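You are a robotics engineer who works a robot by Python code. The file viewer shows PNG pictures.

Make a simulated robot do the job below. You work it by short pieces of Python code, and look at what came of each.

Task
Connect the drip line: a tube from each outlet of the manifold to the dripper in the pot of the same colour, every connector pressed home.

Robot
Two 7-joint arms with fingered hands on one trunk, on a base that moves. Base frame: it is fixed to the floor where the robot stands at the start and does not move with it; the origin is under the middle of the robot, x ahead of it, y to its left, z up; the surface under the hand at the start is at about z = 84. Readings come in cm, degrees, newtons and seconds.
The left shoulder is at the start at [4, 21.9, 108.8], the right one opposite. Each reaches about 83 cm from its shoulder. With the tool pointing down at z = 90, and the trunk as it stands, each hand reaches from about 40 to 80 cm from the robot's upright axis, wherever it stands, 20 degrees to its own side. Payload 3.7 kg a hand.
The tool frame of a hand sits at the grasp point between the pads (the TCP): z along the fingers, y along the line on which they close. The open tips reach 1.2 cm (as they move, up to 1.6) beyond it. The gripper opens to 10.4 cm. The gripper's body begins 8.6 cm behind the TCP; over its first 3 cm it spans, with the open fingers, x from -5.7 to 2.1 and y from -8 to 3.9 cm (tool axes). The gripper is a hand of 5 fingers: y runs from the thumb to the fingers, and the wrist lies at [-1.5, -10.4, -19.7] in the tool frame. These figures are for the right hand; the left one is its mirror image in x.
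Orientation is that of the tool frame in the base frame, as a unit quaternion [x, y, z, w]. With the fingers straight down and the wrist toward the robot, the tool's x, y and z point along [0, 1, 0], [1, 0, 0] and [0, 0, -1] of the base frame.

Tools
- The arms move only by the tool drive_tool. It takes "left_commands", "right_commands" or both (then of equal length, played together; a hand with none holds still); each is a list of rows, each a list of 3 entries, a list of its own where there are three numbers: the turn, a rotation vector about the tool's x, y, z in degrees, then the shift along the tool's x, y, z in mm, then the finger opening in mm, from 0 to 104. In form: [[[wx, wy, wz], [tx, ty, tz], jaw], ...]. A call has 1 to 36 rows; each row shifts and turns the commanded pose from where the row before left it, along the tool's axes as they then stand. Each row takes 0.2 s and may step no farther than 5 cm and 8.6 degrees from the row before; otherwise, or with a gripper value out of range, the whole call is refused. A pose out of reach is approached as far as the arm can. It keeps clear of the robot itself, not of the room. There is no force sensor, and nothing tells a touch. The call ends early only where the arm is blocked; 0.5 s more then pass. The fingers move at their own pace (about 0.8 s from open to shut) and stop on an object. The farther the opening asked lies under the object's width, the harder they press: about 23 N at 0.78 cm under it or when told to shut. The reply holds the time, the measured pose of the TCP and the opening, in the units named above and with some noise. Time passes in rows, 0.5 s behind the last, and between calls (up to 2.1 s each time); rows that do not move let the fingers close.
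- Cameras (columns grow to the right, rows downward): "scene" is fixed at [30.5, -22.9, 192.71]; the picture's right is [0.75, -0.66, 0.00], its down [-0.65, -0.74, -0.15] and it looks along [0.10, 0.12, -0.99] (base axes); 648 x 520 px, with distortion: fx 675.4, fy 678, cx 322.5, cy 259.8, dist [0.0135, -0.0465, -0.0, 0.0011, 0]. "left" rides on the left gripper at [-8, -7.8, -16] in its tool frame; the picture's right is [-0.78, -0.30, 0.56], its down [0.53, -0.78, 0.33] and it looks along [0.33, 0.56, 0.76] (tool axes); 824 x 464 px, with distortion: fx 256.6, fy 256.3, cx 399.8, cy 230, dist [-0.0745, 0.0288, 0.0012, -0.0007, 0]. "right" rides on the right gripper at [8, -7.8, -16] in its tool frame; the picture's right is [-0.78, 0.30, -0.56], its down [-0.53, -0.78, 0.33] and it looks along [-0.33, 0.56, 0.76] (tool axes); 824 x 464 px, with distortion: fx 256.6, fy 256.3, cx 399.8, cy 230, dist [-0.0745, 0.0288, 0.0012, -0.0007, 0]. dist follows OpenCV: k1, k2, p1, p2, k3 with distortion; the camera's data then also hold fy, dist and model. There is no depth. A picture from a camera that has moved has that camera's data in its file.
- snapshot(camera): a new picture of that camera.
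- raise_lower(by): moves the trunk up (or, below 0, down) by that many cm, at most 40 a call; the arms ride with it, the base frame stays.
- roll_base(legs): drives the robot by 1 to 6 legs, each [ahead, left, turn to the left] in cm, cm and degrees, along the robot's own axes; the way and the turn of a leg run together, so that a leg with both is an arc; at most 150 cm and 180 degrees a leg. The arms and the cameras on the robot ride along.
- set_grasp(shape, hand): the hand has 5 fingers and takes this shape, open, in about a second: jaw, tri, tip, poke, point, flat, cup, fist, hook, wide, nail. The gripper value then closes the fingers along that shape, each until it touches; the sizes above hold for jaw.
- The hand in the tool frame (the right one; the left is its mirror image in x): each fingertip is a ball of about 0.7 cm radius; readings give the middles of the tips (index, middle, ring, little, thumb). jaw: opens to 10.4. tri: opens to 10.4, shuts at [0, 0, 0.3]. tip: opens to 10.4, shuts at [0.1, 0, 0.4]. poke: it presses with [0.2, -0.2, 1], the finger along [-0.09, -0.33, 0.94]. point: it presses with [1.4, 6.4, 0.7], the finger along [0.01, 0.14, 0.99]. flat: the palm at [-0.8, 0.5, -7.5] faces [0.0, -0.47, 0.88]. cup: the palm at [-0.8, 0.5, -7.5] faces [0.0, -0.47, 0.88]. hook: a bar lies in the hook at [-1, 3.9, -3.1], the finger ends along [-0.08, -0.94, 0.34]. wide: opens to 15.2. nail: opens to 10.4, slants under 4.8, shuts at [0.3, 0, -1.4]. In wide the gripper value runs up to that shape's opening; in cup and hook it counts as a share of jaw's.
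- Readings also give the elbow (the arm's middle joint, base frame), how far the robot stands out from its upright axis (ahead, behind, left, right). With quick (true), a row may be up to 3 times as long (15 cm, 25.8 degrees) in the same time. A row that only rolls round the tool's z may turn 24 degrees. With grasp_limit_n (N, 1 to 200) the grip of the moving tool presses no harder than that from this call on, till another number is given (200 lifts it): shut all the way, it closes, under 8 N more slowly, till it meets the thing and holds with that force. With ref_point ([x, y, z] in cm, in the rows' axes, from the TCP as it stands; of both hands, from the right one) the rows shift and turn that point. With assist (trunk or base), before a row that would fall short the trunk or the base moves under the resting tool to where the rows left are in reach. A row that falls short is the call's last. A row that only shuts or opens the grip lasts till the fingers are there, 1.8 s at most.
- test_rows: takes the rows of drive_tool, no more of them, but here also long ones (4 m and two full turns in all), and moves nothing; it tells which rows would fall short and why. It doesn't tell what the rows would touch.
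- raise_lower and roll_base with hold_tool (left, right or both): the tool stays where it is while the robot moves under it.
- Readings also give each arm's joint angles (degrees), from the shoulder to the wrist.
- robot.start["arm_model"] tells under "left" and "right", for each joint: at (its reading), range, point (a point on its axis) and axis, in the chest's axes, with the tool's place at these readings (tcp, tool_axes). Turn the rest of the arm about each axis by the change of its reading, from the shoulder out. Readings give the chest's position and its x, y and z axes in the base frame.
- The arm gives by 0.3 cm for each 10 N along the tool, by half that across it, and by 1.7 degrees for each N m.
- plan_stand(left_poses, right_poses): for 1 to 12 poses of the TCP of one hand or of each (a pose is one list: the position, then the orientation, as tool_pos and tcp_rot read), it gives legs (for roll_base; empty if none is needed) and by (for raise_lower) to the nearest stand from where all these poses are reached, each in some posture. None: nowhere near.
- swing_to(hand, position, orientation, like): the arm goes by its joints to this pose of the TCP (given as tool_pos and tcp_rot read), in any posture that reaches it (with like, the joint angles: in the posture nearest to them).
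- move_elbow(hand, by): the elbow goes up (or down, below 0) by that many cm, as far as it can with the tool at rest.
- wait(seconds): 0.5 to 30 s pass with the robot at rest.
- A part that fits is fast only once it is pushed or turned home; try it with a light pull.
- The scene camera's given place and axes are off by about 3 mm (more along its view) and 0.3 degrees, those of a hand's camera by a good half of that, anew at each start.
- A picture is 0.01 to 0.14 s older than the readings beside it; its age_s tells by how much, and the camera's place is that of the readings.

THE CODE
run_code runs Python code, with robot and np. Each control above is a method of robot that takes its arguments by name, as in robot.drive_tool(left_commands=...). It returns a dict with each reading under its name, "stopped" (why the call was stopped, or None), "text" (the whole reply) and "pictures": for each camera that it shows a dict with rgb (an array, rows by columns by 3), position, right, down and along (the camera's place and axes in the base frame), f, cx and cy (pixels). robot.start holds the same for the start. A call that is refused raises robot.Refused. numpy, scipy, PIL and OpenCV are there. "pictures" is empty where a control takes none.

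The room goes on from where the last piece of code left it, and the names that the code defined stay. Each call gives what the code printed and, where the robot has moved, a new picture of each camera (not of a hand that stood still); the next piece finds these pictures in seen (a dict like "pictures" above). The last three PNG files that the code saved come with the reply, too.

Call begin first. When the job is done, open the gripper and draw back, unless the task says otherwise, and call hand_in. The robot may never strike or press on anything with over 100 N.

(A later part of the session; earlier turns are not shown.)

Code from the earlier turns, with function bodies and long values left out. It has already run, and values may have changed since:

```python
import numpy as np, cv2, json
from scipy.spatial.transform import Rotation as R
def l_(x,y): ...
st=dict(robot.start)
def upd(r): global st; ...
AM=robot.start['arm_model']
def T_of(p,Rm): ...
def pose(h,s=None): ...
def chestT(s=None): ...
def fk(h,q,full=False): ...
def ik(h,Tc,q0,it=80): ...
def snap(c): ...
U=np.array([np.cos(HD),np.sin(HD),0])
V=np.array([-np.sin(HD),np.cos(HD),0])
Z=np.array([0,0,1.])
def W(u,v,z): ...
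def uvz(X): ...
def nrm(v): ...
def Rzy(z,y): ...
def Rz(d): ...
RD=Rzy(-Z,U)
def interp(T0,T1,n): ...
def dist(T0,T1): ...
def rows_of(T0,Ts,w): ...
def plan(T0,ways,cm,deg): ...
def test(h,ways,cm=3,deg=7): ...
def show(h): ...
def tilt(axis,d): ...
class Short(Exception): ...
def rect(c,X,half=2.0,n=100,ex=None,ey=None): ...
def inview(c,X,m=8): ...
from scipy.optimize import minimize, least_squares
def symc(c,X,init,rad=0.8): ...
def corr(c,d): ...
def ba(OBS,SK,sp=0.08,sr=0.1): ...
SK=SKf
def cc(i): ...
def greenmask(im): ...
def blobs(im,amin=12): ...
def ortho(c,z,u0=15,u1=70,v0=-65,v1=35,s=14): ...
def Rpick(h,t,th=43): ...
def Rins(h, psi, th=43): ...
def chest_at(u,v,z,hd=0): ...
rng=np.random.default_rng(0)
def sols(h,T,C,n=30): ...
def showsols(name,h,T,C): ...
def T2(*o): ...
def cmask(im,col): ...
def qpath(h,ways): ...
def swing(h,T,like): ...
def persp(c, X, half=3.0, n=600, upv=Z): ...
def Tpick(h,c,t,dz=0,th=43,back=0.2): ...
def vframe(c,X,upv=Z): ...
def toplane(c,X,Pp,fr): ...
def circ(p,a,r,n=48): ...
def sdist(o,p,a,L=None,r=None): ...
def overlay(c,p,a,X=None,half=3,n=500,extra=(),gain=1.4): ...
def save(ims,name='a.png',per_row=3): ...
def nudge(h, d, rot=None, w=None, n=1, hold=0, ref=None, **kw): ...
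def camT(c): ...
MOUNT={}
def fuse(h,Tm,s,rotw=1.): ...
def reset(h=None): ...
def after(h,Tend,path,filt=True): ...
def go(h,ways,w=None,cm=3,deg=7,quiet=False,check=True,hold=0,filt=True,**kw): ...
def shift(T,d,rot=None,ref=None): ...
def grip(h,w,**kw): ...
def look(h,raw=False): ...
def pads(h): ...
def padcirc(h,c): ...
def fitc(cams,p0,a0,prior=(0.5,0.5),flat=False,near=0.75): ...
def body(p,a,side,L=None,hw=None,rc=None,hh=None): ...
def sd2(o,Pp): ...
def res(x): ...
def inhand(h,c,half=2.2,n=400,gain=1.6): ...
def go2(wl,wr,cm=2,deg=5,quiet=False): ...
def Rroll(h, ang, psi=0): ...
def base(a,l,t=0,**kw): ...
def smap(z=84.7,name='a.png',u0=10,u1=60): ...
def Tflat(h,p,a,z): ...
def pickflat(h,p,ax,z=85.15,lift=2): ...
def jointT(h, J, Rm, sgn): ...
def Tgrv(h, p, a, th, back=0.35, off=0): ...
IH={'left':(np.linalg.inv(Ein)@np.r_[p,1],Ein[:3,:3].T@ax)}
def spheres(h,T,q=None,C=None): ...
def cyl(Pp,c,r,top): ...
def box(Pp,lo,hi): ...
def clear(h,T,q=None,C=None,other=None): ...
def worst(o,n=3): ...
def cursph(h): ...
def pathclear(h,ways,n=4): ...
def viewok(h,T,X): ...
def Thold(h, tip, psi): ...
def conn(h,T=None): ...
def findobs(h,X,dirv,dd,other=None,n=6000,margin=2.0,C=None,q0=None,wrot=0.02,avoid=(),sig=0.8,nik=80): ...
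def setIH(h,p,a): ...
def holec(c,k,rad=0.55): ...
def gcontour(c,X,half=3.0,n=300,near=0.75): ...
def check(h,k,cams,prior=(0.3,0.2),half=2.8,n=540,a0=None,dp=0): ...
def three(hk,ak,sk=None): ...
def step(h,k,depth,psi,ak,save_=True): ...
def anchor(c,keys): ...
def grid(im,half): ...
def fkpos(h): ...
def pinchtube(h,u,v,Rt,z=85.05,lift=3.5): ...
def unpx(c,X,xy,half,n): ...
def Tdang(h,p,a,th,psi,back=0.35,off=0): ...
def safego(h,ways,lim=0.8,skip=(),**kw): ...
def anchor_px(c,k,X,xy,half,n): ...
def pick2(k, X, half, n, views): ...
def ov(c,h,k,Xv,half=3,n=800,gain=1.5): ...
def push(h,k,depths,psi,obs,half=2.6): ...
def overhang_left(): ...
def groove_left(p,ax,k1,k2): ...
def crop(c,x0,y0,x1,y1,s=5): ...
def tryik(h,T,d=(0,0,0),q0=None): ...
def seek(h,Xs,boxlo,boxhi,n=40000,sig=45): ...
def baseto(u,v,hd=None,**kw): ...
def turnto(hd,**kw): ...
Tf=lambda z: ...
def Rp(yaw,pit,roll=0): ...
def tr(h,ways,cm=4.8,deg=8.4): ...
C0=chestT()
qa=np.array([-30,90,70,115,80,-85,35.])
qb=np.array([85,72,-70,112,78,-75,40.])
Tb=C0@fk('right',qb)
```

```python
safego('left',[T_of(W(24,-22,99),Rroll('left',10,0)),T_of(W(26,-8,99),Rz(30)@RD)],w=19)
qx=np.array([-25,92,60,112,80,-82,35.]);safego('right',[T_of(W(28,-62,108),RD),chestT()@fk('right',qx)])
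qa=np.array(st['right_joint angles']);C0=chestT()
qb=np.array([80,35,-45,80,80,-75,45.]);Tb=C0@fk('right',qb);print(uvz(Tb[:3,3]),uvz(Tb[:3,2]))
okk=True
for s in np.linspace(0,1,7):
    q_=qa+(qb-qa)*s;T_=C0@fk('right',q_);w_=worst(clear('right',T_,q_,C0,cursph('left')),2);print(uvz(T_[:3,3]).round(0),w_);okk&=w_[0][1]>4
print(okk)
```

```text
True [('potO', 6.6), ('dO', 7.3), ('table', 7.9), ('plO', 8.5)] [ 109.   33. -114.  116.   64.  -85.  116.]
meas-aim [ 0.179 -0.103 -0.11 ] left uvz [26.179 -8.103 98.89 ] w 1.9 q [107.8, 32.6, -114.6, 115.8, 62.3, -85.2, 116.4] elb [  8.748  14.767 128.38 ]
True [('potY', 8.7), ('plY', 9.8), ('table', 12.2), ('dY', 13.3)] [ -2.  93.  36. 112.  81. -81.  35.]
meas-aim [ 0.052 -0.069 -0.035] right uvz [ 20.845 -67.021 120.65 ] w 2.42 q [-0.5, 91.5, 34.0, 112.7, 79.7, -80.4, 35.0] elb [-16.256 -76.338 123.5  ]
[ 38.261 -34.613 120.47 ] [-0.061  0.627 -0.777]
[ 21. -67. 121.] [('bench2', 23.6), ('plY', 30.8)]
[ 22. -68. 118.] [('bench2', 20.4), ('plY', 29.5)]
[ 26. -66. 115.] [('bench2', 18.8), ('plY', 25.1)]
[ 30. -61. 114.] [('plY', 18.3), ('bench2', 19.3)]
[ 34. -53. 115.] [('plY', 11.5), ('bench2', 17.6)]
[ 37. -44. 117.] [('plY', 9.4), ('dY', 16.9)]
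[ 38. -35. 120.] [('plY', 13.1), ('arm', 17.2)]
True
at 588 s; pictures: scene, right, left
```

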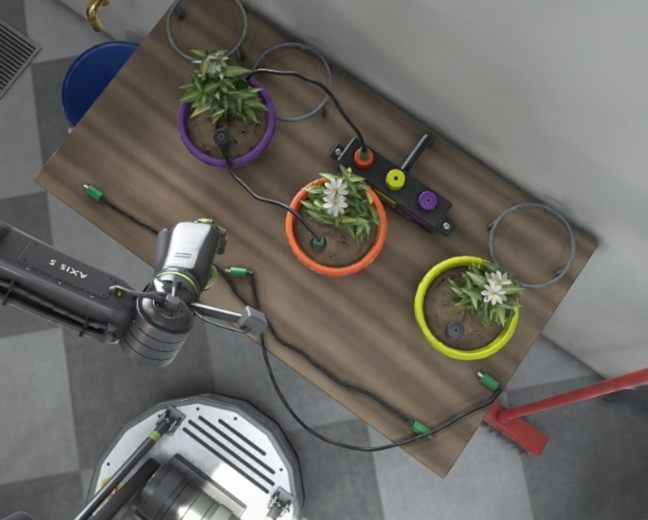

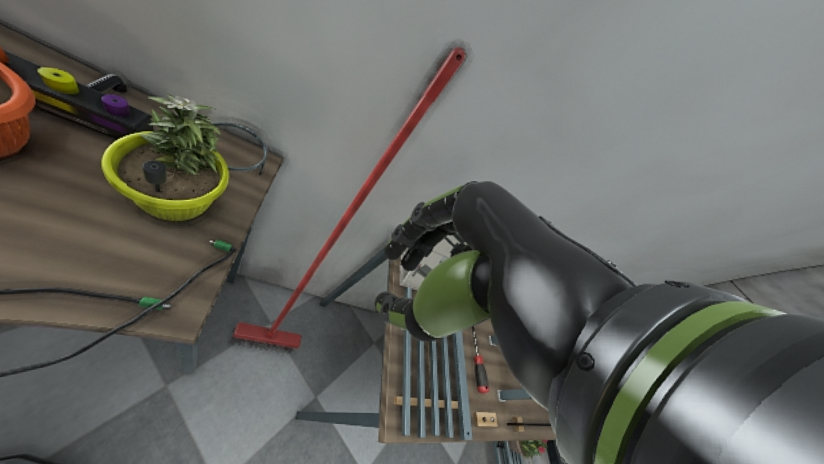

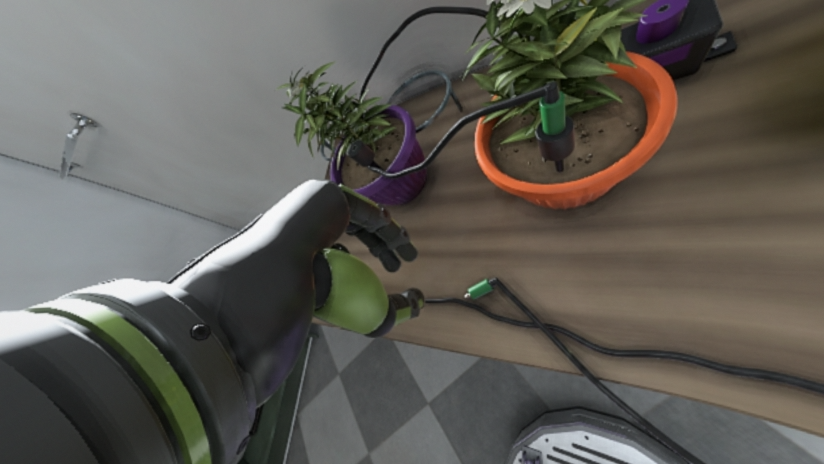

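```python
try: swing('right',Tb,qb)
except robot.Refused as e: print(e)
reset('right')
s_=look('scene');k1=look('left')
pA,aA,q=fitc([s_,k1],W(27.6,-9.3,85.04),nrm(-0.5*U+0.87*V),prior=(0.7,0.3),flat=True,near=.3);print(uvz(pA),uvz(aA),q)
safego('left',Tflat('left',pA,aA,89));k2=look('left')
pA,aA,q=fitc([s_,k1,k2],pA,aA,prior=(0.5,0.3),flat=True,near=.3);print(uvz(pA),uvz(aA),q)
save([overlay(k,pA,aA,half=4) for k in (s_,k1,k2)])
```

```text
right uvz [ 38.219 -34.545 120.31 ] w 2.42 q [79.3, 34.9, -43.4, 81.1, 79.2, -76.1, 45.6] elb [  8.237 -61.512 117.46 ]
[27.482 -8.977 83.848] [-0.491  0.871  0.001] [0.134, 0.042]
True [('table', 3.5), ('potO', 6.0), ('plO', 9.1), ('potP', 9.6)] [  95.   27. -121.  107.   50.  -78.  122.]
meas-aim [-0.077  0.073  0.15 ] left uvz [27.405 -8.904 89.15 ] w 1.9 q [96.5, 27.3, -121.1, 108.2, 50.9, -78.1, 121.9] elb [ 10.825  12.423 122.99 ]
[27.482 -8.977 83.848] [-0.491  0.871  0.001] [0.121, 0.045, 0.218]
at 593 s; pictures: scene, right, left, a.png
```

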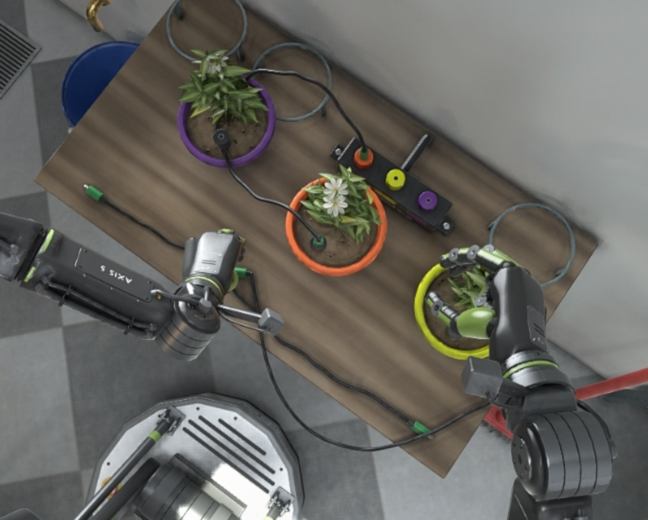

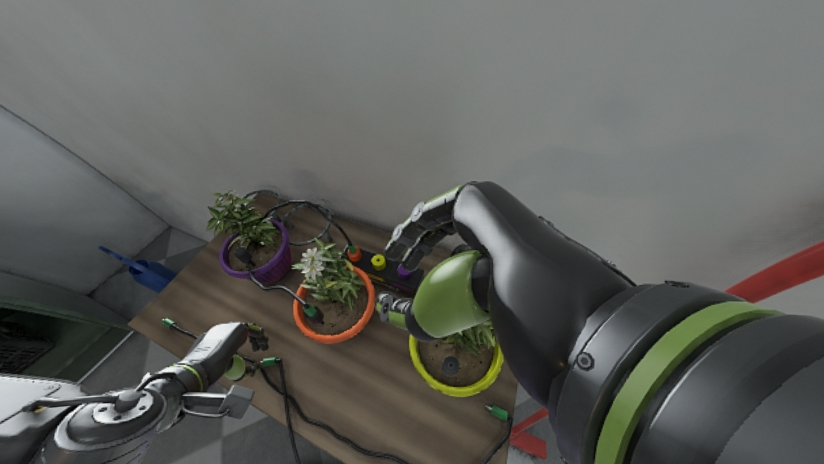

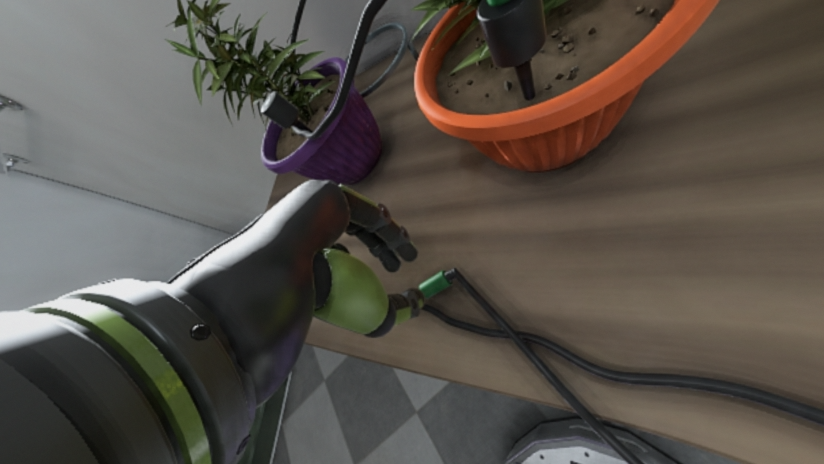

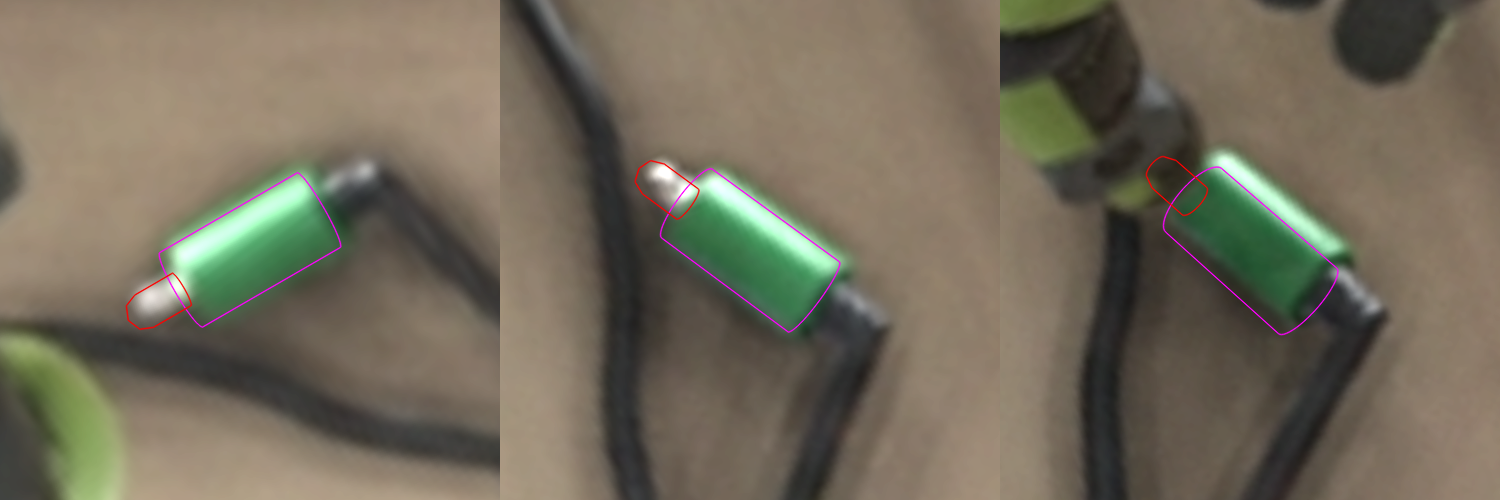

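```python
def fitflat(cams,p0,a0,z=85.04,near=0.3):
    p0=np.array([p0[0],p0[1],z]);os_=[o for o in (gcontour(c,p0,near=near) for c in cams) if o is not None];t0=np.arctan2(a0[1],a0[0])
    un=lambda x:(p0+[x[0],x[1],x[3]],np.array([np.cos(t0+x[2]),np.sin(t0+x[2]),0]))
    def res(x,fs):
        p,a=un(x);d=np.concatenate([sdist(o,p,a) for o in os_]);d=np.sign(d)*fs*np.sqrt(np.log1p((d/fs)**2))/0.04/np.sqrt(15)
        return np.r_[d,x[:2]/0.7,x[2]/0.4,x[3]/0.04]
    x=np.zeros(4)+1e-3
    for fs in (0.3,0.1,0.05): x=least_squares(res,x,args=(fs,),diff_step=None,x_scale=0.1).x
    p,a=un(x);return p,a,[round(float(np.median(abs(sdist(o,p,a)))),3) for o in os_]
for cc_ in ([s_],[k1],[k2],[k1,k2]):
    p_,a_,q=fitflat(cc_,W(27.5,-9.2,85.04),aA);print(uvz(p_),uvz(a_),q)
pA,aA=p_,a_
save([overlay(k,pA,aA,half=4) for k in (s_,k1,k2)])
```

```text
[27.429 -9.143 85.04 ] [-0.491  0.871  0.   ] [0.125]
[27.297 -9.309 85.038] [-0.491  0.871  0.   ] [0.033]
[27.591 -9.516 85.037] [-0.512  0.859  0.   ] [0.024]
[27.492 -9.461 85.036] [-0.597  0.802  0.   ] [0.148, 0.088]
at 593 s; pictures: a.png
```

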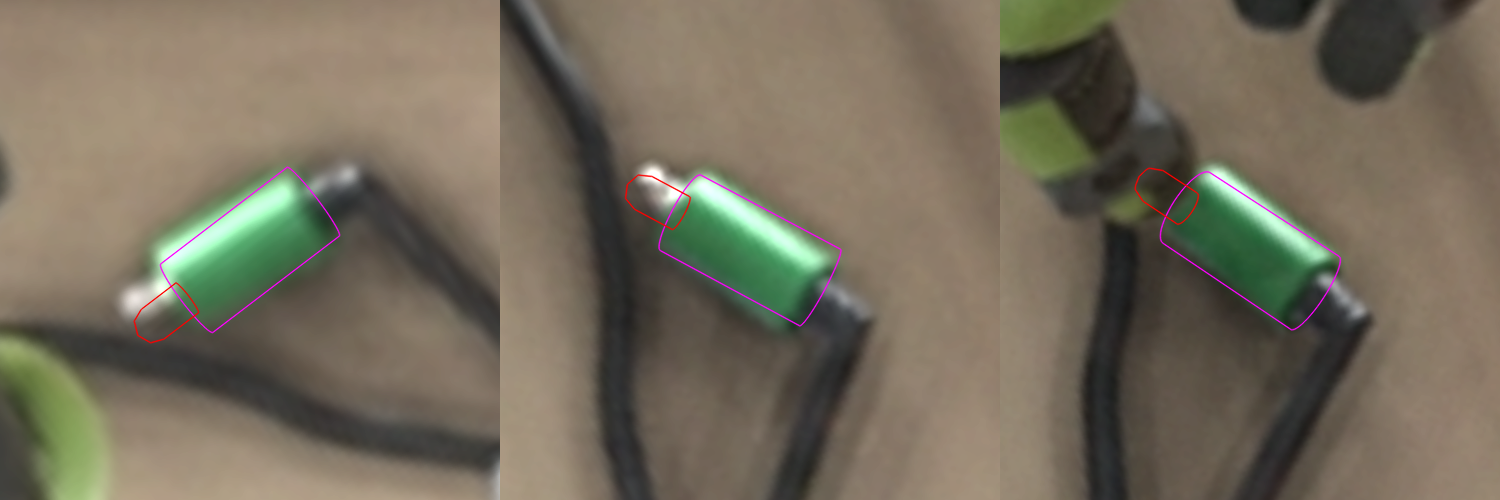

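```python
pA,aA,q=fitflat([k2],W(27.5,-9.2,85.04),aA)
go('left',Tflat('left',pA,aA,86.6),cm=1.5,quiet=True);k3=look('left')
pA,aA,q=fitflat([k3],pA,aA);print(uvz(pA),uvz(aA),q)
pickflat('left',pA,aA,z=85.15,lift=1.2)
go('left',[T_of(W(30,-5,86.6),Rz(20)@RD),T_of(W(31,3,86.6),Rz(0)@RD)],cm=1.2)
print(st['left_fingertips'])
s_=smap(name='b.png',u0=10,u1=45)
```

```text
[27.526 -9.638 85.039] [-0.573  0.82   0.   ] [0.049]
meas-aim [-0.004 -0.014  0.06 ] left uvz [27.522 -9.652 85.21 ] w 1.91 q [90.6, 22.9, -122.2, 102.0, 49.4, -78.6, 128.6] elb [ 11.768  10.281 120.56 ]
left width 0.9 tips [-0.9, 1.1, 0.31] [-0.04, -1.32, 0.3]
meas-aim [ 0.076  0.059 -0.24 ] left uvz [27.602 -9.579 86.11 ] w 0.9 q [91.7, 23.5, -121.5, 103.1, 50.3, -79.5, 127.9] elb [ 11.601  10.147 120.86 ]
[[-0.82, 1.09, 0.41], [0.98, 1.06, 0.3], [2.54, -0.35, -6.6], [3.6, -0.6, -7.01], [-0.04, -1.32, 0.3]]
meas-aim [-0.14  -0.044  0.02 ] left uvz [30.86   2.956 86.62 ] w 0.83 q [93.4, 50.9, -124.3, 102.4, 40.2, -43.2, 81.7] elb [  2.937  22.901 121.91 ]
[[-0.82, 1.09, 0.41], [0.98, 1.06, 0.3], [2.54, -0.35, -6.6], [3.6, -0.6, -7.01], [-0.04, -1.32, 0.3]]
at 602 s; pictures: scene, left, a.png, b.png
```

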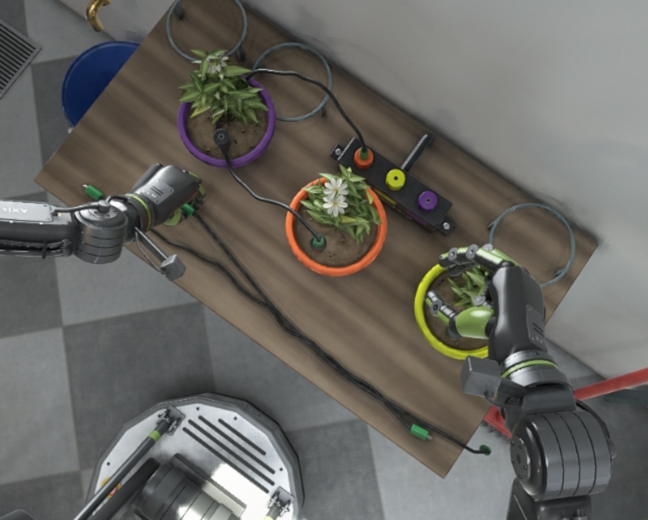

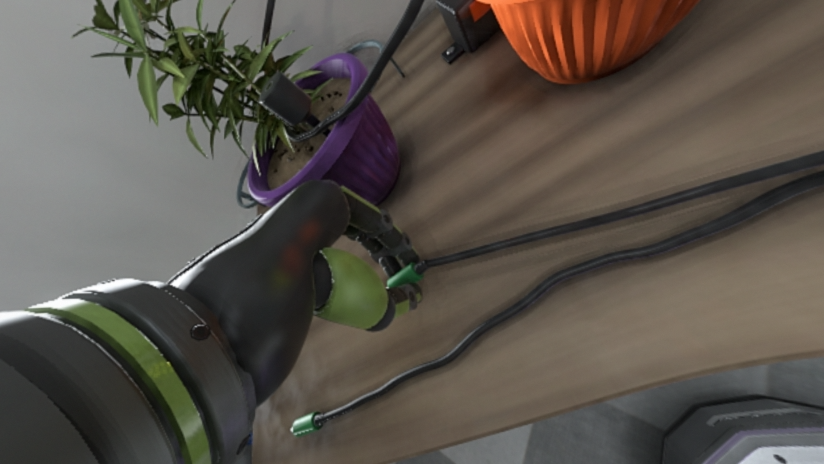

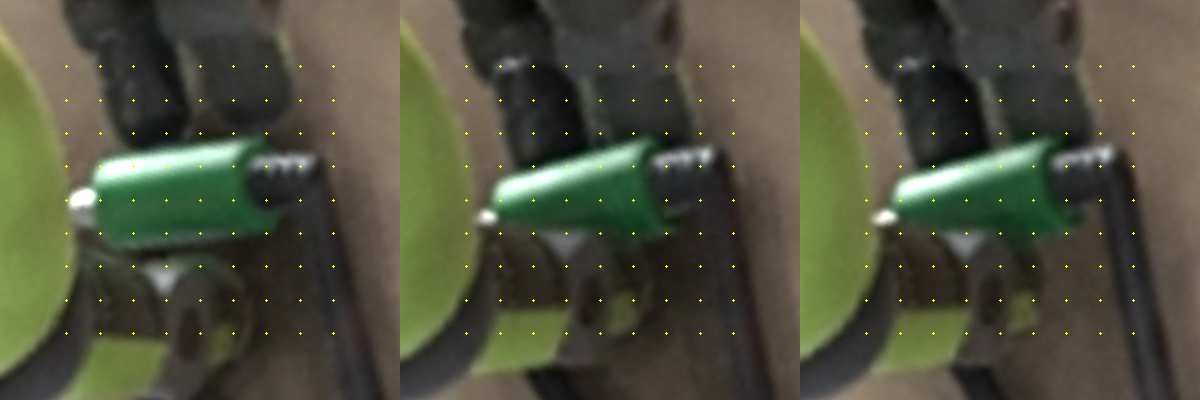

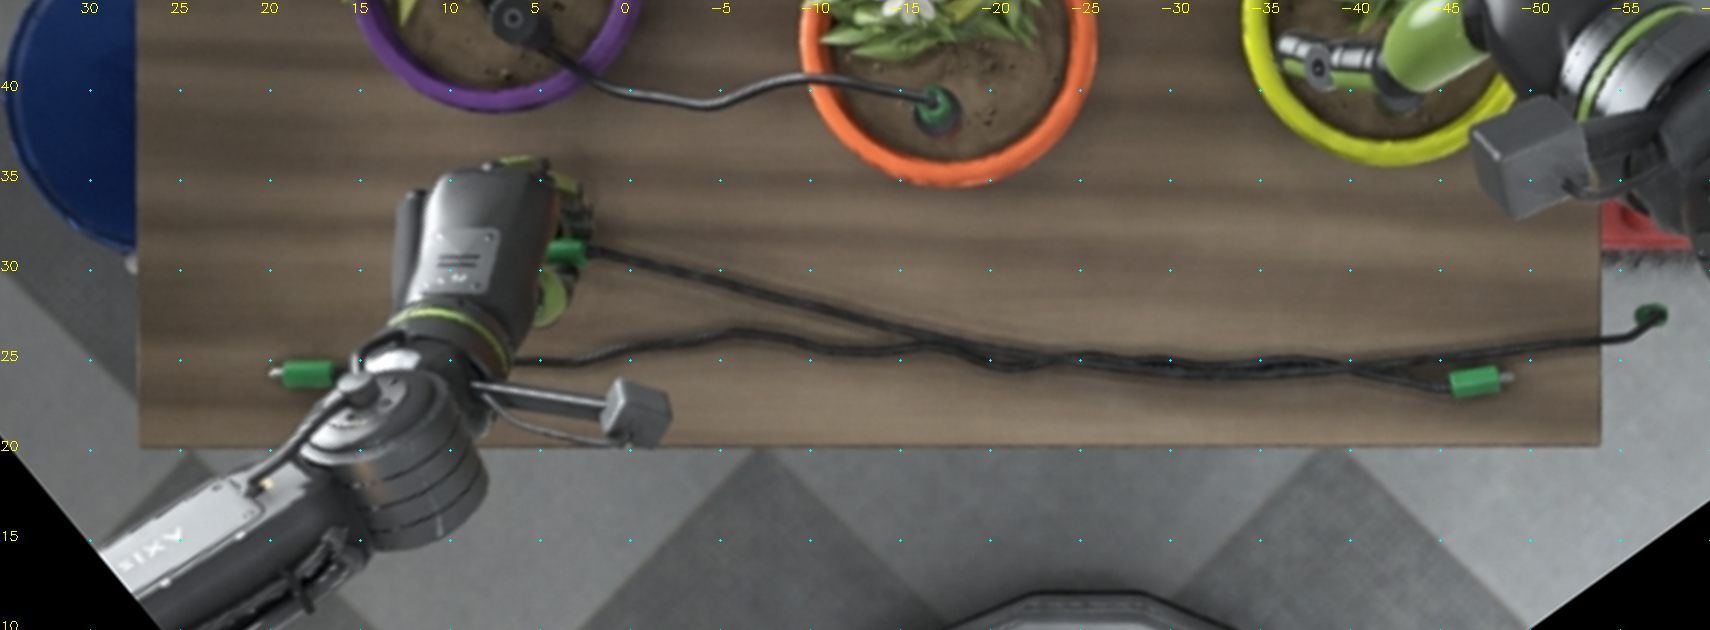

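```python
go('left',T_of(W(31,3,85.25),RD),cm=0.6,quiet=True);grip('left',24,grasp_limit_n=200)
go('left',[T_of(W(31,3,89),RD),T_of(W(26,-2,100),RD)],quiet=True)
pB=W(27.8,-57,83.5)
safego('right',[T_of(W(30,-50,112),Rroll('right',20,0)),T_of(W(28,-62,96),Rroll('right',15,0)),Tdang('right',pB,-Z,15,psi=0,off=7)],w=32)
k1=look('right');s_=look('scene')
save([overlay(k,pB,-Z,half=5) for k in (s_,k1)])
```

```text
left width 2.37 tips [-0.79, 1.94, 0.41] [0.02, -2.05, 0.35]
True [('bench2', 7.7), ('table', 8.0), ('plY', 8.9), ('potY', 13.2)] [ 31.  70. -49.  85.  83. -33.  10.]
meas-aim [ 0.21  -0.115  0.126] right uvz [ 27.91  -64.059  84.27 ] w 3.08 q [31.3, 70.0, -49.4, 85.2, 83.0, -33.6, 9.9] elb [-10.499 -73.975 112.43 ]
at 611 s; pictures: scene, right, left, a.png
```

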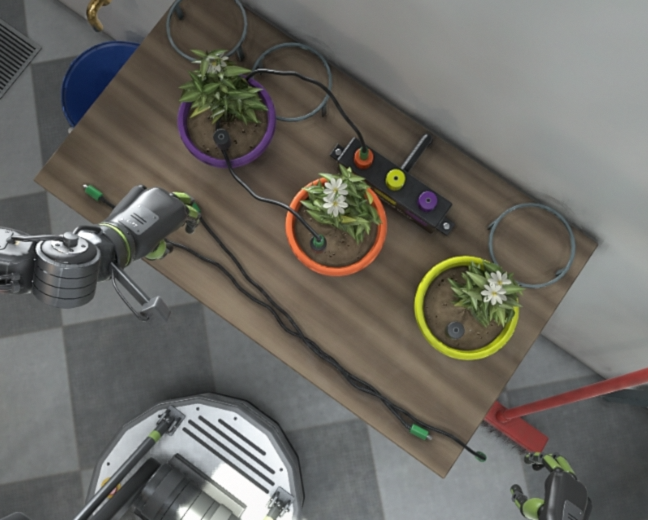

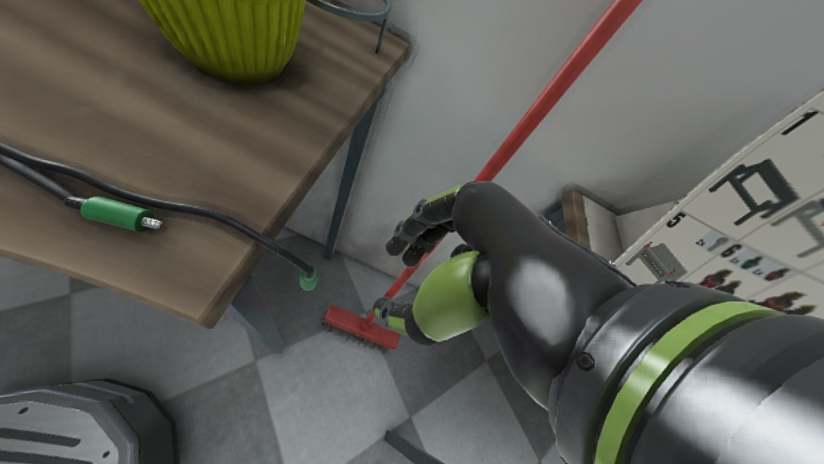

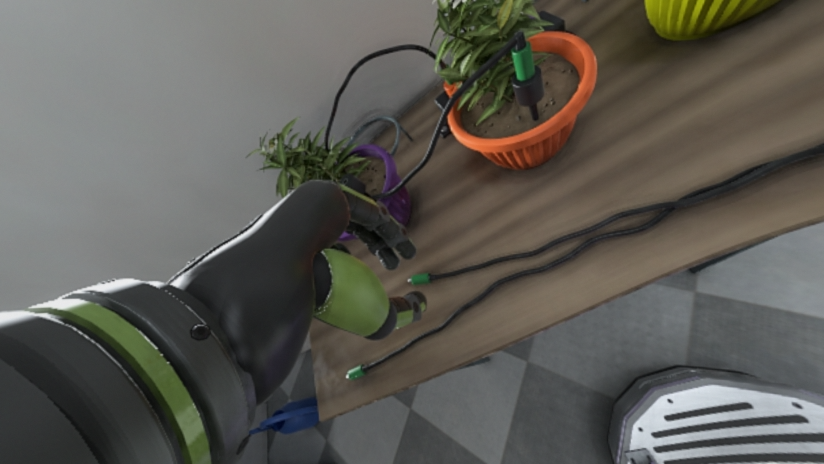

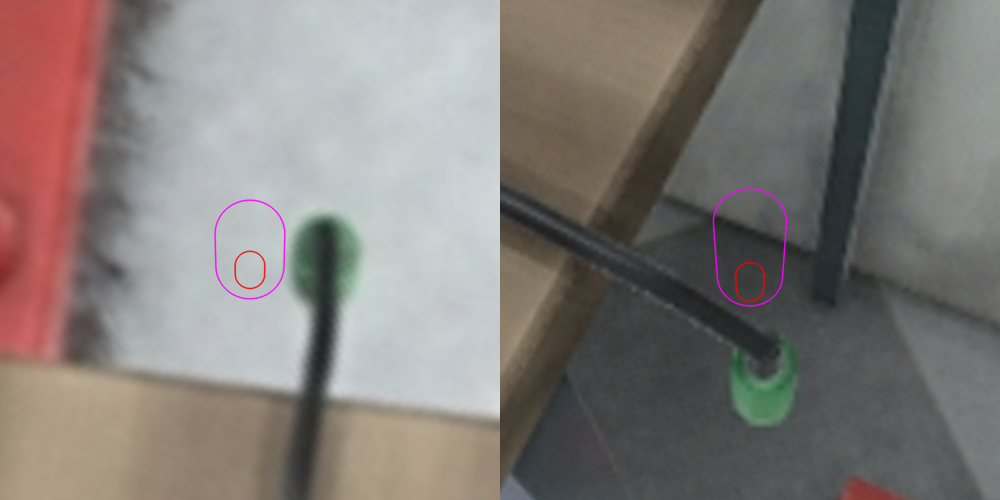

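```python
pB,aB,q=fitc([k1,s_],W(26.3,-57.7,81.7),-Z,prior=(1,0.2),near=1.5);print(uvz(pB),uvz(aB),q)
save([overlay(k,pB,aB,half=4) for k in (s_,k1)])
th_=np.radians(17);IH['right']=(np.array([-0.13,0.1,0.27])+0.35*np.array([-np.sin(th_),0,np.cos(th_)]),np.array([-np.sin(th_),0,np.cos(th_)]))
C0=chestT()
for psi in (-25,-10,10):
    T=Thold('right',SK['dY']+0.8*Z,psi);ok,m,q_=tryik('right',T);print(psi,ok,m,q_,worst(clear('right',T,q_,C0),4))
TdY=Thold('right',SK['dY']+0.8*Z,-10);qY=tryik('right',TdY)[2];oth=spheres('right',TdY,qY,C0)
Xv=SK['dY']+0.5*Z
O1=findobs('left',Xv,-U+0.15*V+0.35*Z,16,other=oth,avoid=[(37,-19,101,3),(37,-10,100,3),(30,-30,88,2)])
O2=findobs('left',Xv,-0.45*U+V+0.4*Z,16,other=oth,avoid=[(37,-19,101,3),(37,-10,100,3),(30,-30,88,2)])
```

```text
[ 26.245 -57.988  81.124] [-0.068 -0.043 -0.997] [0.022]
-25 True 30.0 [ 61.  36. -50.  97.  37. -85.  74.] [('plY', -2.6), ('dY', 2.3), ('potY', 5.9), ('potO', 15.3)]
-10 True 39.0 [ 62.  40. -51.  94.  48. -76.  58.] [('plY', -2.6), ('dY', 2.3), ('potY', 5.9), ('potO', 15.0)]
10 True 47.0 [ 63.  41. -51.  87.  65. -68.  31.] [('plY', -3.2), ('dY', 2.3), ('potY', 5.9), ('potO', 14.6)]
obs tcp [ 40.6 -31.3  99. ] cam [ 23.7 -39.  105.1] z [ 0.6   0.14 -0.79] y [ 0.79 -0.28  0.55] px [293. 174.] [('plY', 2.3), ('potY', 3.5), ('plO', 4.5)] [  92.   -3. -119.   78.   18.  -69.   96.]
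obs tcp [ 22.5 -35.7  91.2] cam [ 32.1 -26.1 105.3] z [-0.44 -0.86 -0.25] y [ 0.46  0.02 -0.89] px [115.  49.] [('table', 3.2), ('plO', 4.7), ('potO', 6.4)] [ 73.  17. -97.  79. 108. -41.  96.]
at 611 s; pictures: a.png
```

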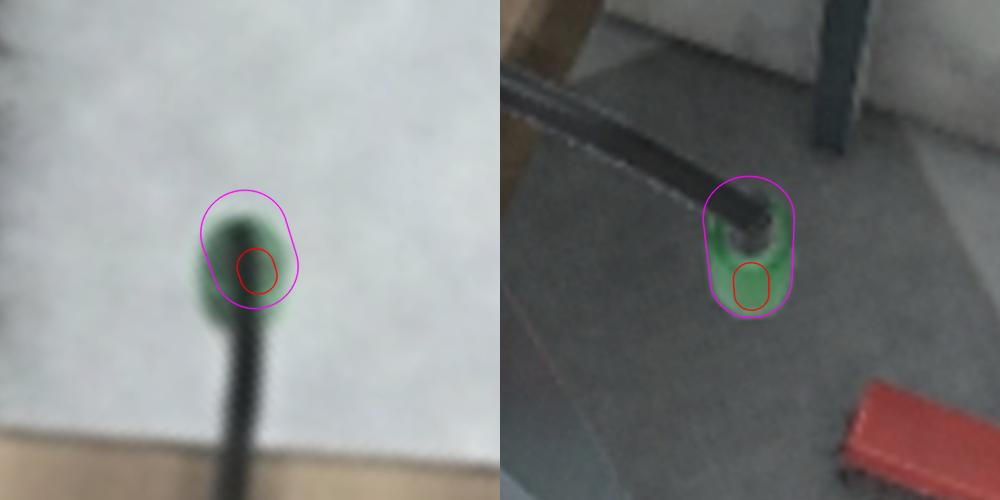

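```python
tubepts=[(38,-41,103),(37,-36,100),(35.5,-31,96),(34,-26,92),(32,-20,88),(30,-12,85.5),(33,-34,98),(30,-28,93),(27,-22,88)]
av=[(37,-19,101,3),(37,-10,100,3)]+[t+(3,) for t in tubepts]
OB={}
for nm,dv in {'front':-U+0.3*Z,'frontR':-U-0.6*V+0.35*Z,'frontL':-U+0.7*V+0.45*Z,'left':-0.3*U+V+0.5*Z}.items():
    print(nm,end=' ');OB[nm]=findobs('left',Xv,dv,18,other=oth,avoid=av,n=9000)
```

```text
front obs tcp [ 36.2 -28.9 100.7] cam [ 21.1 -40.7 104.3] z [ 0.63  0.33 -0.7 ] y [ 0.76 -0.13  0.63] px [259. 146.] [('plO', 5.0), ('potO', 5.3), ('arm', 6.0)] [  94.   -9. -121.   83.   23.  -93.  102.]
frontR none 156
frontL obs tcp [ 42.9 -30.4 104.6] cam [ 23.4 -31.6 104.8] z [ 0.83 -0.27 -0.48] y [ 0.42 -0.24  0.87] px [186. 247.] [('plO', 2.1), ('plY', 3.8), ('dO', 6.9)] [  82.   12. -111.   83.  -31.  -60.  118.]
left obs tcp [ 23.6 -41.1  96.1] cam [ 32.8 -26.8 105.7] z [-0.36 -0.93  0.06] y [ 0.42 -0.22 -0.88] px [266.  76.] [('plO', 4.4), ('dO', 5.9), ('potY', 5.9)] [ 66.  14. -89.  75. 120. -33.  86.]
at 611 s; pictures: none, as the robot has not moved
```

```python
def scan(h,X,dirs,dd,Rref,other,avoid,margin=2,skip=(),n=4000,maxrot=60):
    C=chestT();q0=np.array(st[h+'_joint angles']);rg=np.array(AM[h]['range']);out=[]
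    for dv in dirs:
        best=None
        for i in range(n):
            rv=rng.normal(0,np.radians(maxrot)/2.2,3);Rm=R.from_rotvec(rv).as_matrix()@Rref;cp=X+dd*nrm(dv)+rng.normal(0,0.8,3)
            T=T_of(cp-Rm@MOUNT[h][:3,3],Rm);ok,uv=viewok(h,T,X)
            if not ok: continue
            o={k:v for k,v in clear(h,T,None,None,other).items() if k not in skip};Pp,r=spheres(h,T)
            m=min(min(o.values()),min([(np.linalg.norm(Pp-np.array(a[:3]),axis=1)-r).min()-a[3]+margin for a in avoid]+[9]))
            if m<margin: continue
            s=np.degrees(np.linalg.norm(rv))/30-min(m,4)/2+abs(uv[0]-260)/200
            if best is not None and s>best[0]: continue
            q,ok=ik(h,np.linalg.inv(C)@T,q0)
            if not ok or min((q-rg[:,0]).min(),(rg[:,1]-q).min())<6 or q[5]>-10: continue
            best=(s,T,q,uv,m,np.degrees(np.linalg.norm(rv)))
        if best: s,T,q,uv,m,a=best;print(uvz(nrm(dv)).round(2),'tcp',uvz(T[:3,3]).round(1),'cam',uvz((T@MOUNT[h])[:3,3]).round(1),'px',np.round(uv),'m %.1f rot %.0f'%(m,a),q.round(0));out.append(T)
        else: print(uvz(nrm(dv)).round(2),'none');out.append(None)
    return out
def dirv(az,el): az,el=np.radians([az,el]);return np.cos(el)*(-np.cos(az)*U+np.sin(az)*V)+np.sin(el)*Z
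OY=scan('left',Xv,[dirv(a,e) for a,e in ((45,22),(55,25),(65,28),(55,32))],18,OB['frontL'][:3,:3],oth,av,maxrot=80)
```

```text
[-0.66  0.66  0.37] tcp [ 44.1 -30.9 108.1] cam [ 24.6 -29.8 106.6] px [145. 233.] m 4.0 rot 15 [  86.   15. -109.   83.  -33.  -47.  108.]
[-0.52  0.74  0.42] tcp [ 45.8 -31.  110.4] cam [ 27.  -28.6 105.6] px [ 88. 159.] m 4.7 rot 30 [  89.   13. -111.   78.  -41.  -43.  103.]
[-0.37  0.8   0.47] tcp [ 48.5 -31.8 109. ] cam [ 29.6 -27.  108.2] px [108. 148.] m 4.3 rot 32 [ 82.  13. -94.  67. -32. -16.  88.]
[-0.49  0.69  0.53] tcp [ 48.6 -32.4 107.3] cam [ 29.4 -29.2 109.1] px [100. 219.] m 3.3 rot 21 [ 82.  11. -96.  66. -23. -20.  94.]
at 611 s; pictures: none, as the robot has not moved
```

```python
OF,OL=OB['front'],OY[1]
safego('left',[T_of(W(26,-12,112),Rp(0,20)),shift(OL,W(-8,2,5)),OL],skip=('plO','plY'))
v2=look('left')
safego('left',[shift(OF,W(0,0,4)),OF],skip=('plO','plY'))
v1=look('left');s_=look('scene')
save([overlay(c,None,None,X=Xv,half=3,n=500,gain=1.7,extra=[circ(SK['dY'],Z,0.35),circ(SK['dY'],Z,1.15)]) for c in (v1,v2,s_)])
```

```text
True [('dO', 8.8), ('potO', 10.9), ('plP', 11.6), ('dP', 12.0)] [  95.   11. -121.   78.  -38.  -48.  111.]
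meas-aim [ 0.155 -0.21  -0.152] left uvz [ 45.972 -31.246 110.28 ] w 2.37 q [93.8, 11.3, -118.6, 78.3, -38.3, -46.4, 108.7] elb [ 13.365   3.999 123.14 ]
True [('potO', 5.3), ('potY', 6.9), ('dO', 7.8), ('dY', 9.7)] [  84.   -4. -108.   84.    8.  -97.   90.]
meas-aim [ 0.087 -0.13  -0.057] left uvz [ 36.313 -28.981 100.66 ] w 2.37 q [76.2, -2.0, -100.5, 84.0, -1.4, -97.4, 83.0] elb [ 12.643  -3.748 114.62 ]
at 619 s; pictures: scene, left, a.png
```

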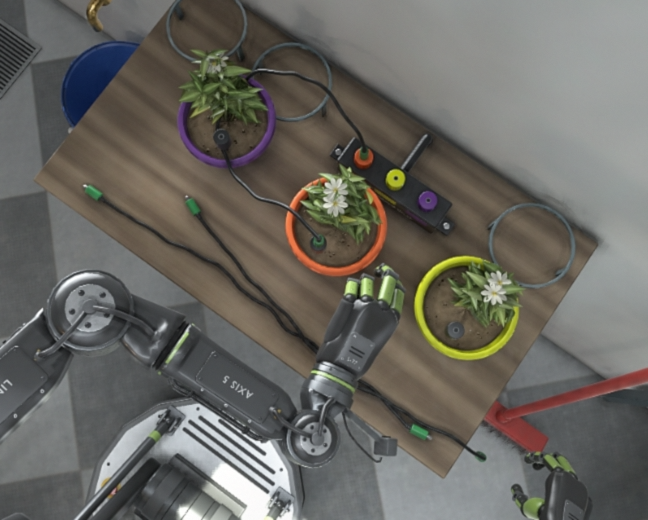

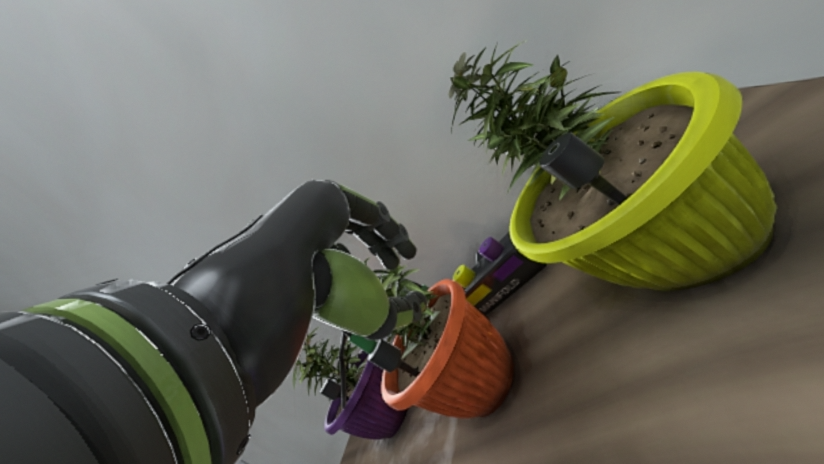

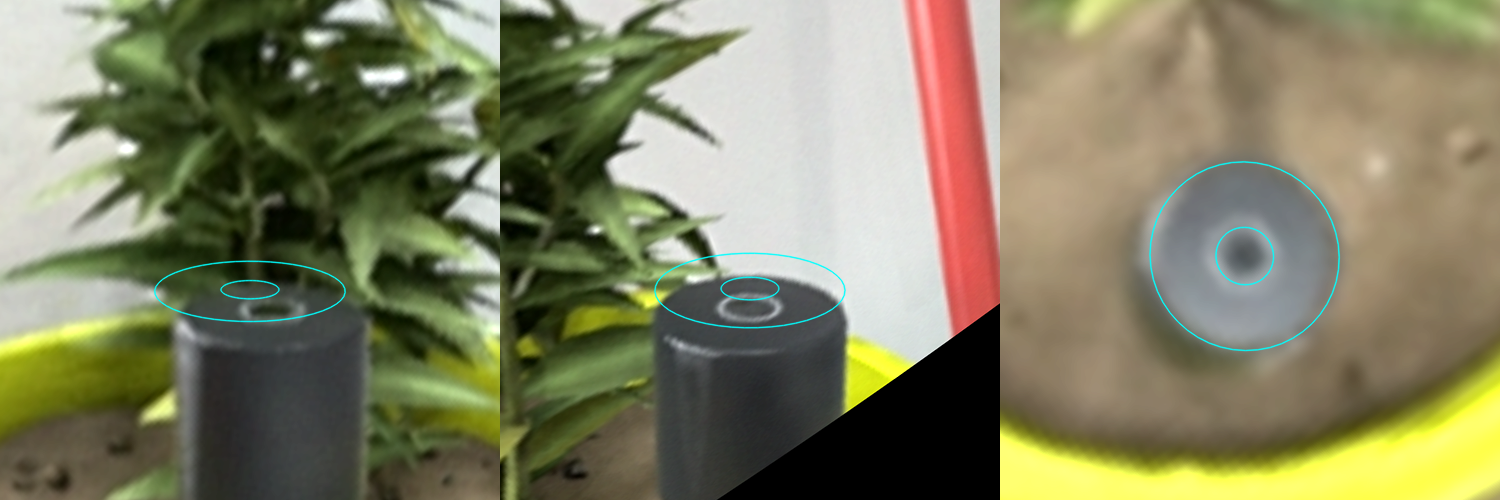

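```python
safego('left',[shift(OF,W(0,0,4)),OL],skip=('plO','plY'))
ks=[look('right')]
T1=Tdang('right',pB,-Z,50,psi=-15,off=6);print(uvz((T1@MOUNT['right'])[:3,3]))
safego('right',T1);ks.append(look('right'))
T2=Tdang('right',pB,-Z,17,psi=0,off=3.5)
safego('right',T2);ks.append(look('right'))
pB,aB,q=fitc(ks,pB,-Z,prior=(1,0.3),near=1.0);print(uvz(pB),uvz(aB),q)
save([overlay(k,pB,aB,half=3,gain=1.8) for k in ks])
```

```text
True [('potO', 6.3), ('potY', 8.0), ('dO', 8.1), ('dY', 10.1)] [  87.   14. -108.   79.  -42.  -42.  101.]
meas-aim [-0.141  0.139  0.028] left uvz [ 45.676 -30.897 110.46 ] w 2.37 q [84.5, 15.6, -103.2, 79.6, -41.2, -39.9, 95.8] elb [ 12.882   5.999 118.16 ]
[ 15.182 -68.753  98.179]
True [('bench2', 2.8), ('table', 8.2), ('potY', 18.7), ('plY', 20.3)] [  2.  64. -24.  74. 141. -31. -27.]
meas-aim [ 0.039 -0.071 -0.077] right uvz [ 24.603 -63.948  81.67 ] w 3.08 q [1.8, 63.4, -22.8, 74.3, 138.5, -31.4, -24.8] elb [-15.639 -72.681 106.63 ]
True [('bench2', 3.1), ('table', 5.7), ('potY', 17.2), ('plY', 18.7)] [ 32.  71. -56.  89.  80. -28.  16.]
meas-aim [ 0.148  0.018 -0.01 ] right uvz [ 26.294 -61.425  81.76 ] w 3.08 q [31.2, 71.1, -55.9, 89.1, 79.8, -27.1, 17.0] elb [-11.204 -74.041 112.1  ]
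[ 26.347 -58.003  79.941] [ 0.018  0.014 -1.   ] [0.035, 0.03, 0.049]
at 624 s; pictures: scene, right, left, a.png
```

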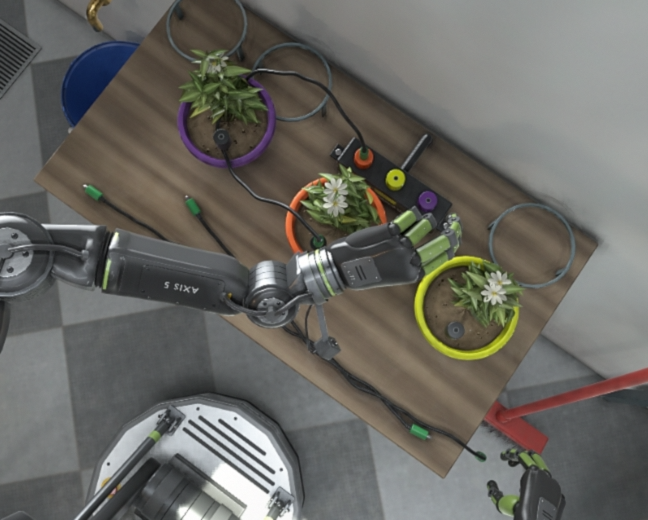

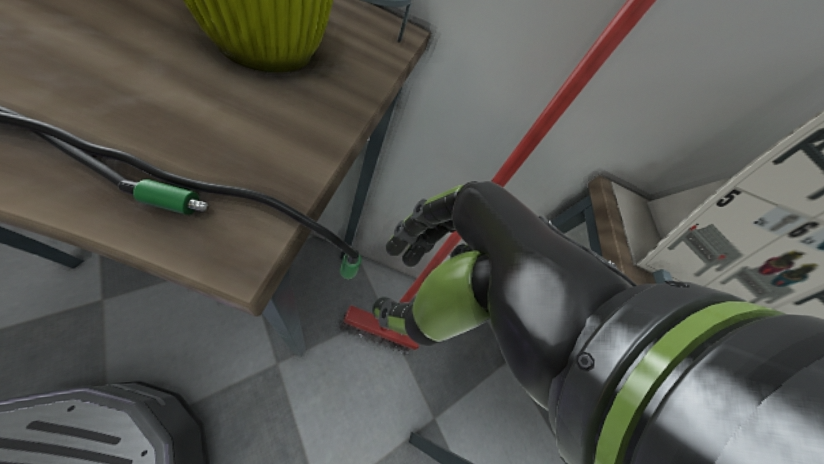

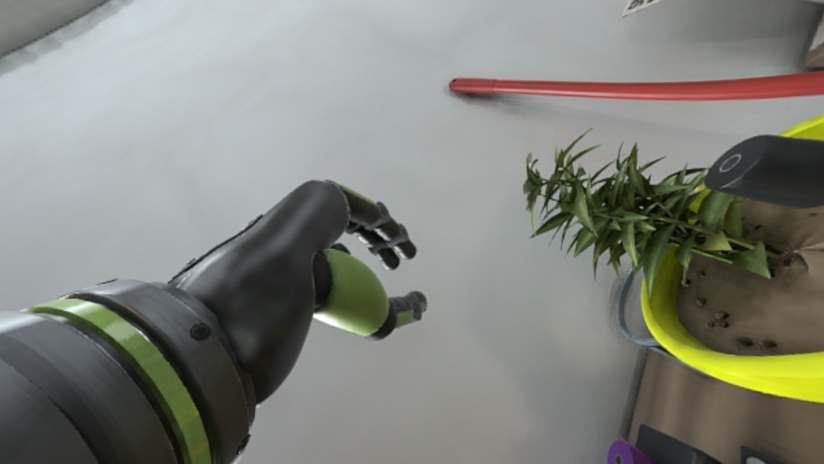

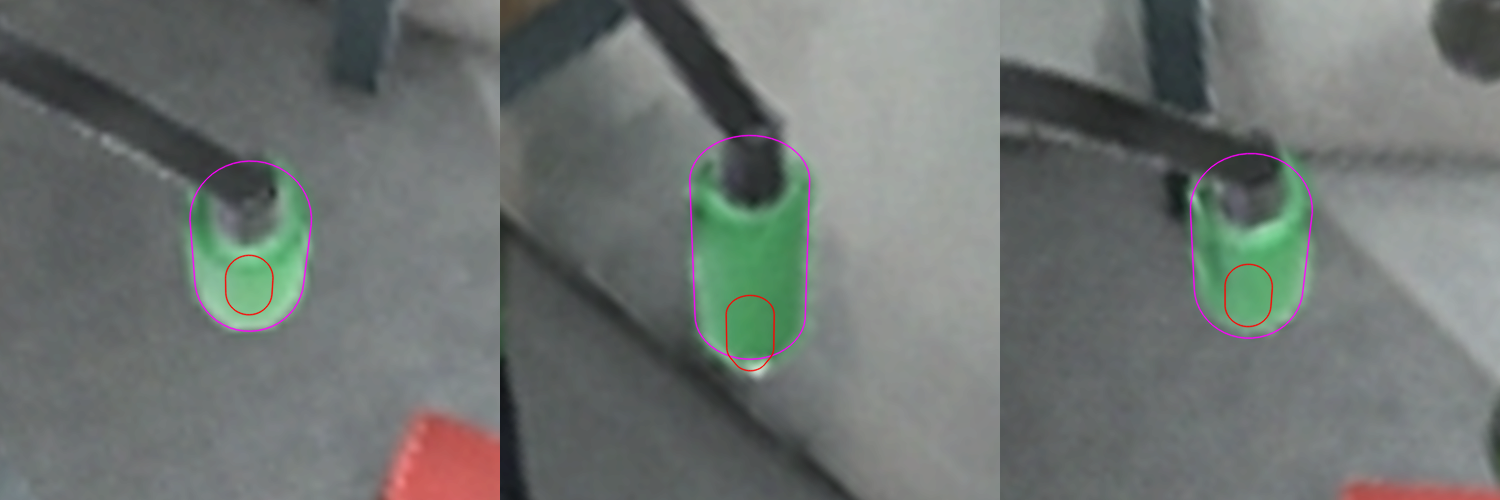

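```python
safego('right',Tdang('right',pB,-Z,17,psi=0,off=3.0),w=30);k4=look('right')
pB,aB,q=fitc(ks[1:]+[k4],pB,-Z,prior=(0.5,0.1),near=1.0);print(uvz(pB),uvz(aB),q)
go('right',Tdang('right',pB,-Z,17,psi=0,off=1.2),cm=1);k5=look('right')
pB,aB,q=fitc([ks[1],k4,k5],pB,-Z,prior=(0.3,0.1),near=1.0);print(uvz(pB),uvz(aB),q)
go('right',Tdang('right',pB,-Z,17,psi=0,off=0),cm=0.6);k6=look('right')
p6,a6,q=fitc([k6],pB,-Z,prior=(0.1,0.03),near=1.0);print('last',uvz(p6-pB),q)
save([overlay(k,pB,-Z,half=3,n=400,gain=1.8) for k in (k4,k5,k6)]+[inhand('right',k6)],per_row=4)
```

```text
True [('table', 5.2), ('bench2', 10.0), ('potY', 17.1), ('plY', 18.2)] [ 31.  69. -56.  88.  79. -27.  17.]
meas-aim [-0.029 -0.099 -0.028] right uvz [ 26.218 -61.057  80.56 ] w 2.99 q [30.9, 69.3, -56.3, 87.9, 78.6, -27.0, 16.8] elb [-10.379 -73.778 111.47 ]
[ 26.374 -57.991  79.95 ] [ 0.     0.024 -1.   ] [0.031, 0.041, 0.026]
meas-aim [ 0.039 -0.113 -0.036] right uvz [ 26.314 -59.259  80.56 ] w 2.99 q [30.5, 68.5, -56.2, 90.3, 71.8, -27.0, 24.2] elb [-10.398 -73.516 110.92 ]
[ 26.389 -57.978  79.883] [ 0.016  0.036 -0.999] [0.029, 0.026, 0.043]
meas-aim [0.004 0.078 0.131] right uvz [ 26.293 -57.855  80.66 ] w 2.99 q [30.0, 67.9, -55.8, 92.3, 66.8, -27.8, 29.2] elb [-10.206 -73.316 110.73 ]
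last [ 0.116 -0.056  0.037] [0.029]
at 627 s; pictures: scene, right, a.png
```

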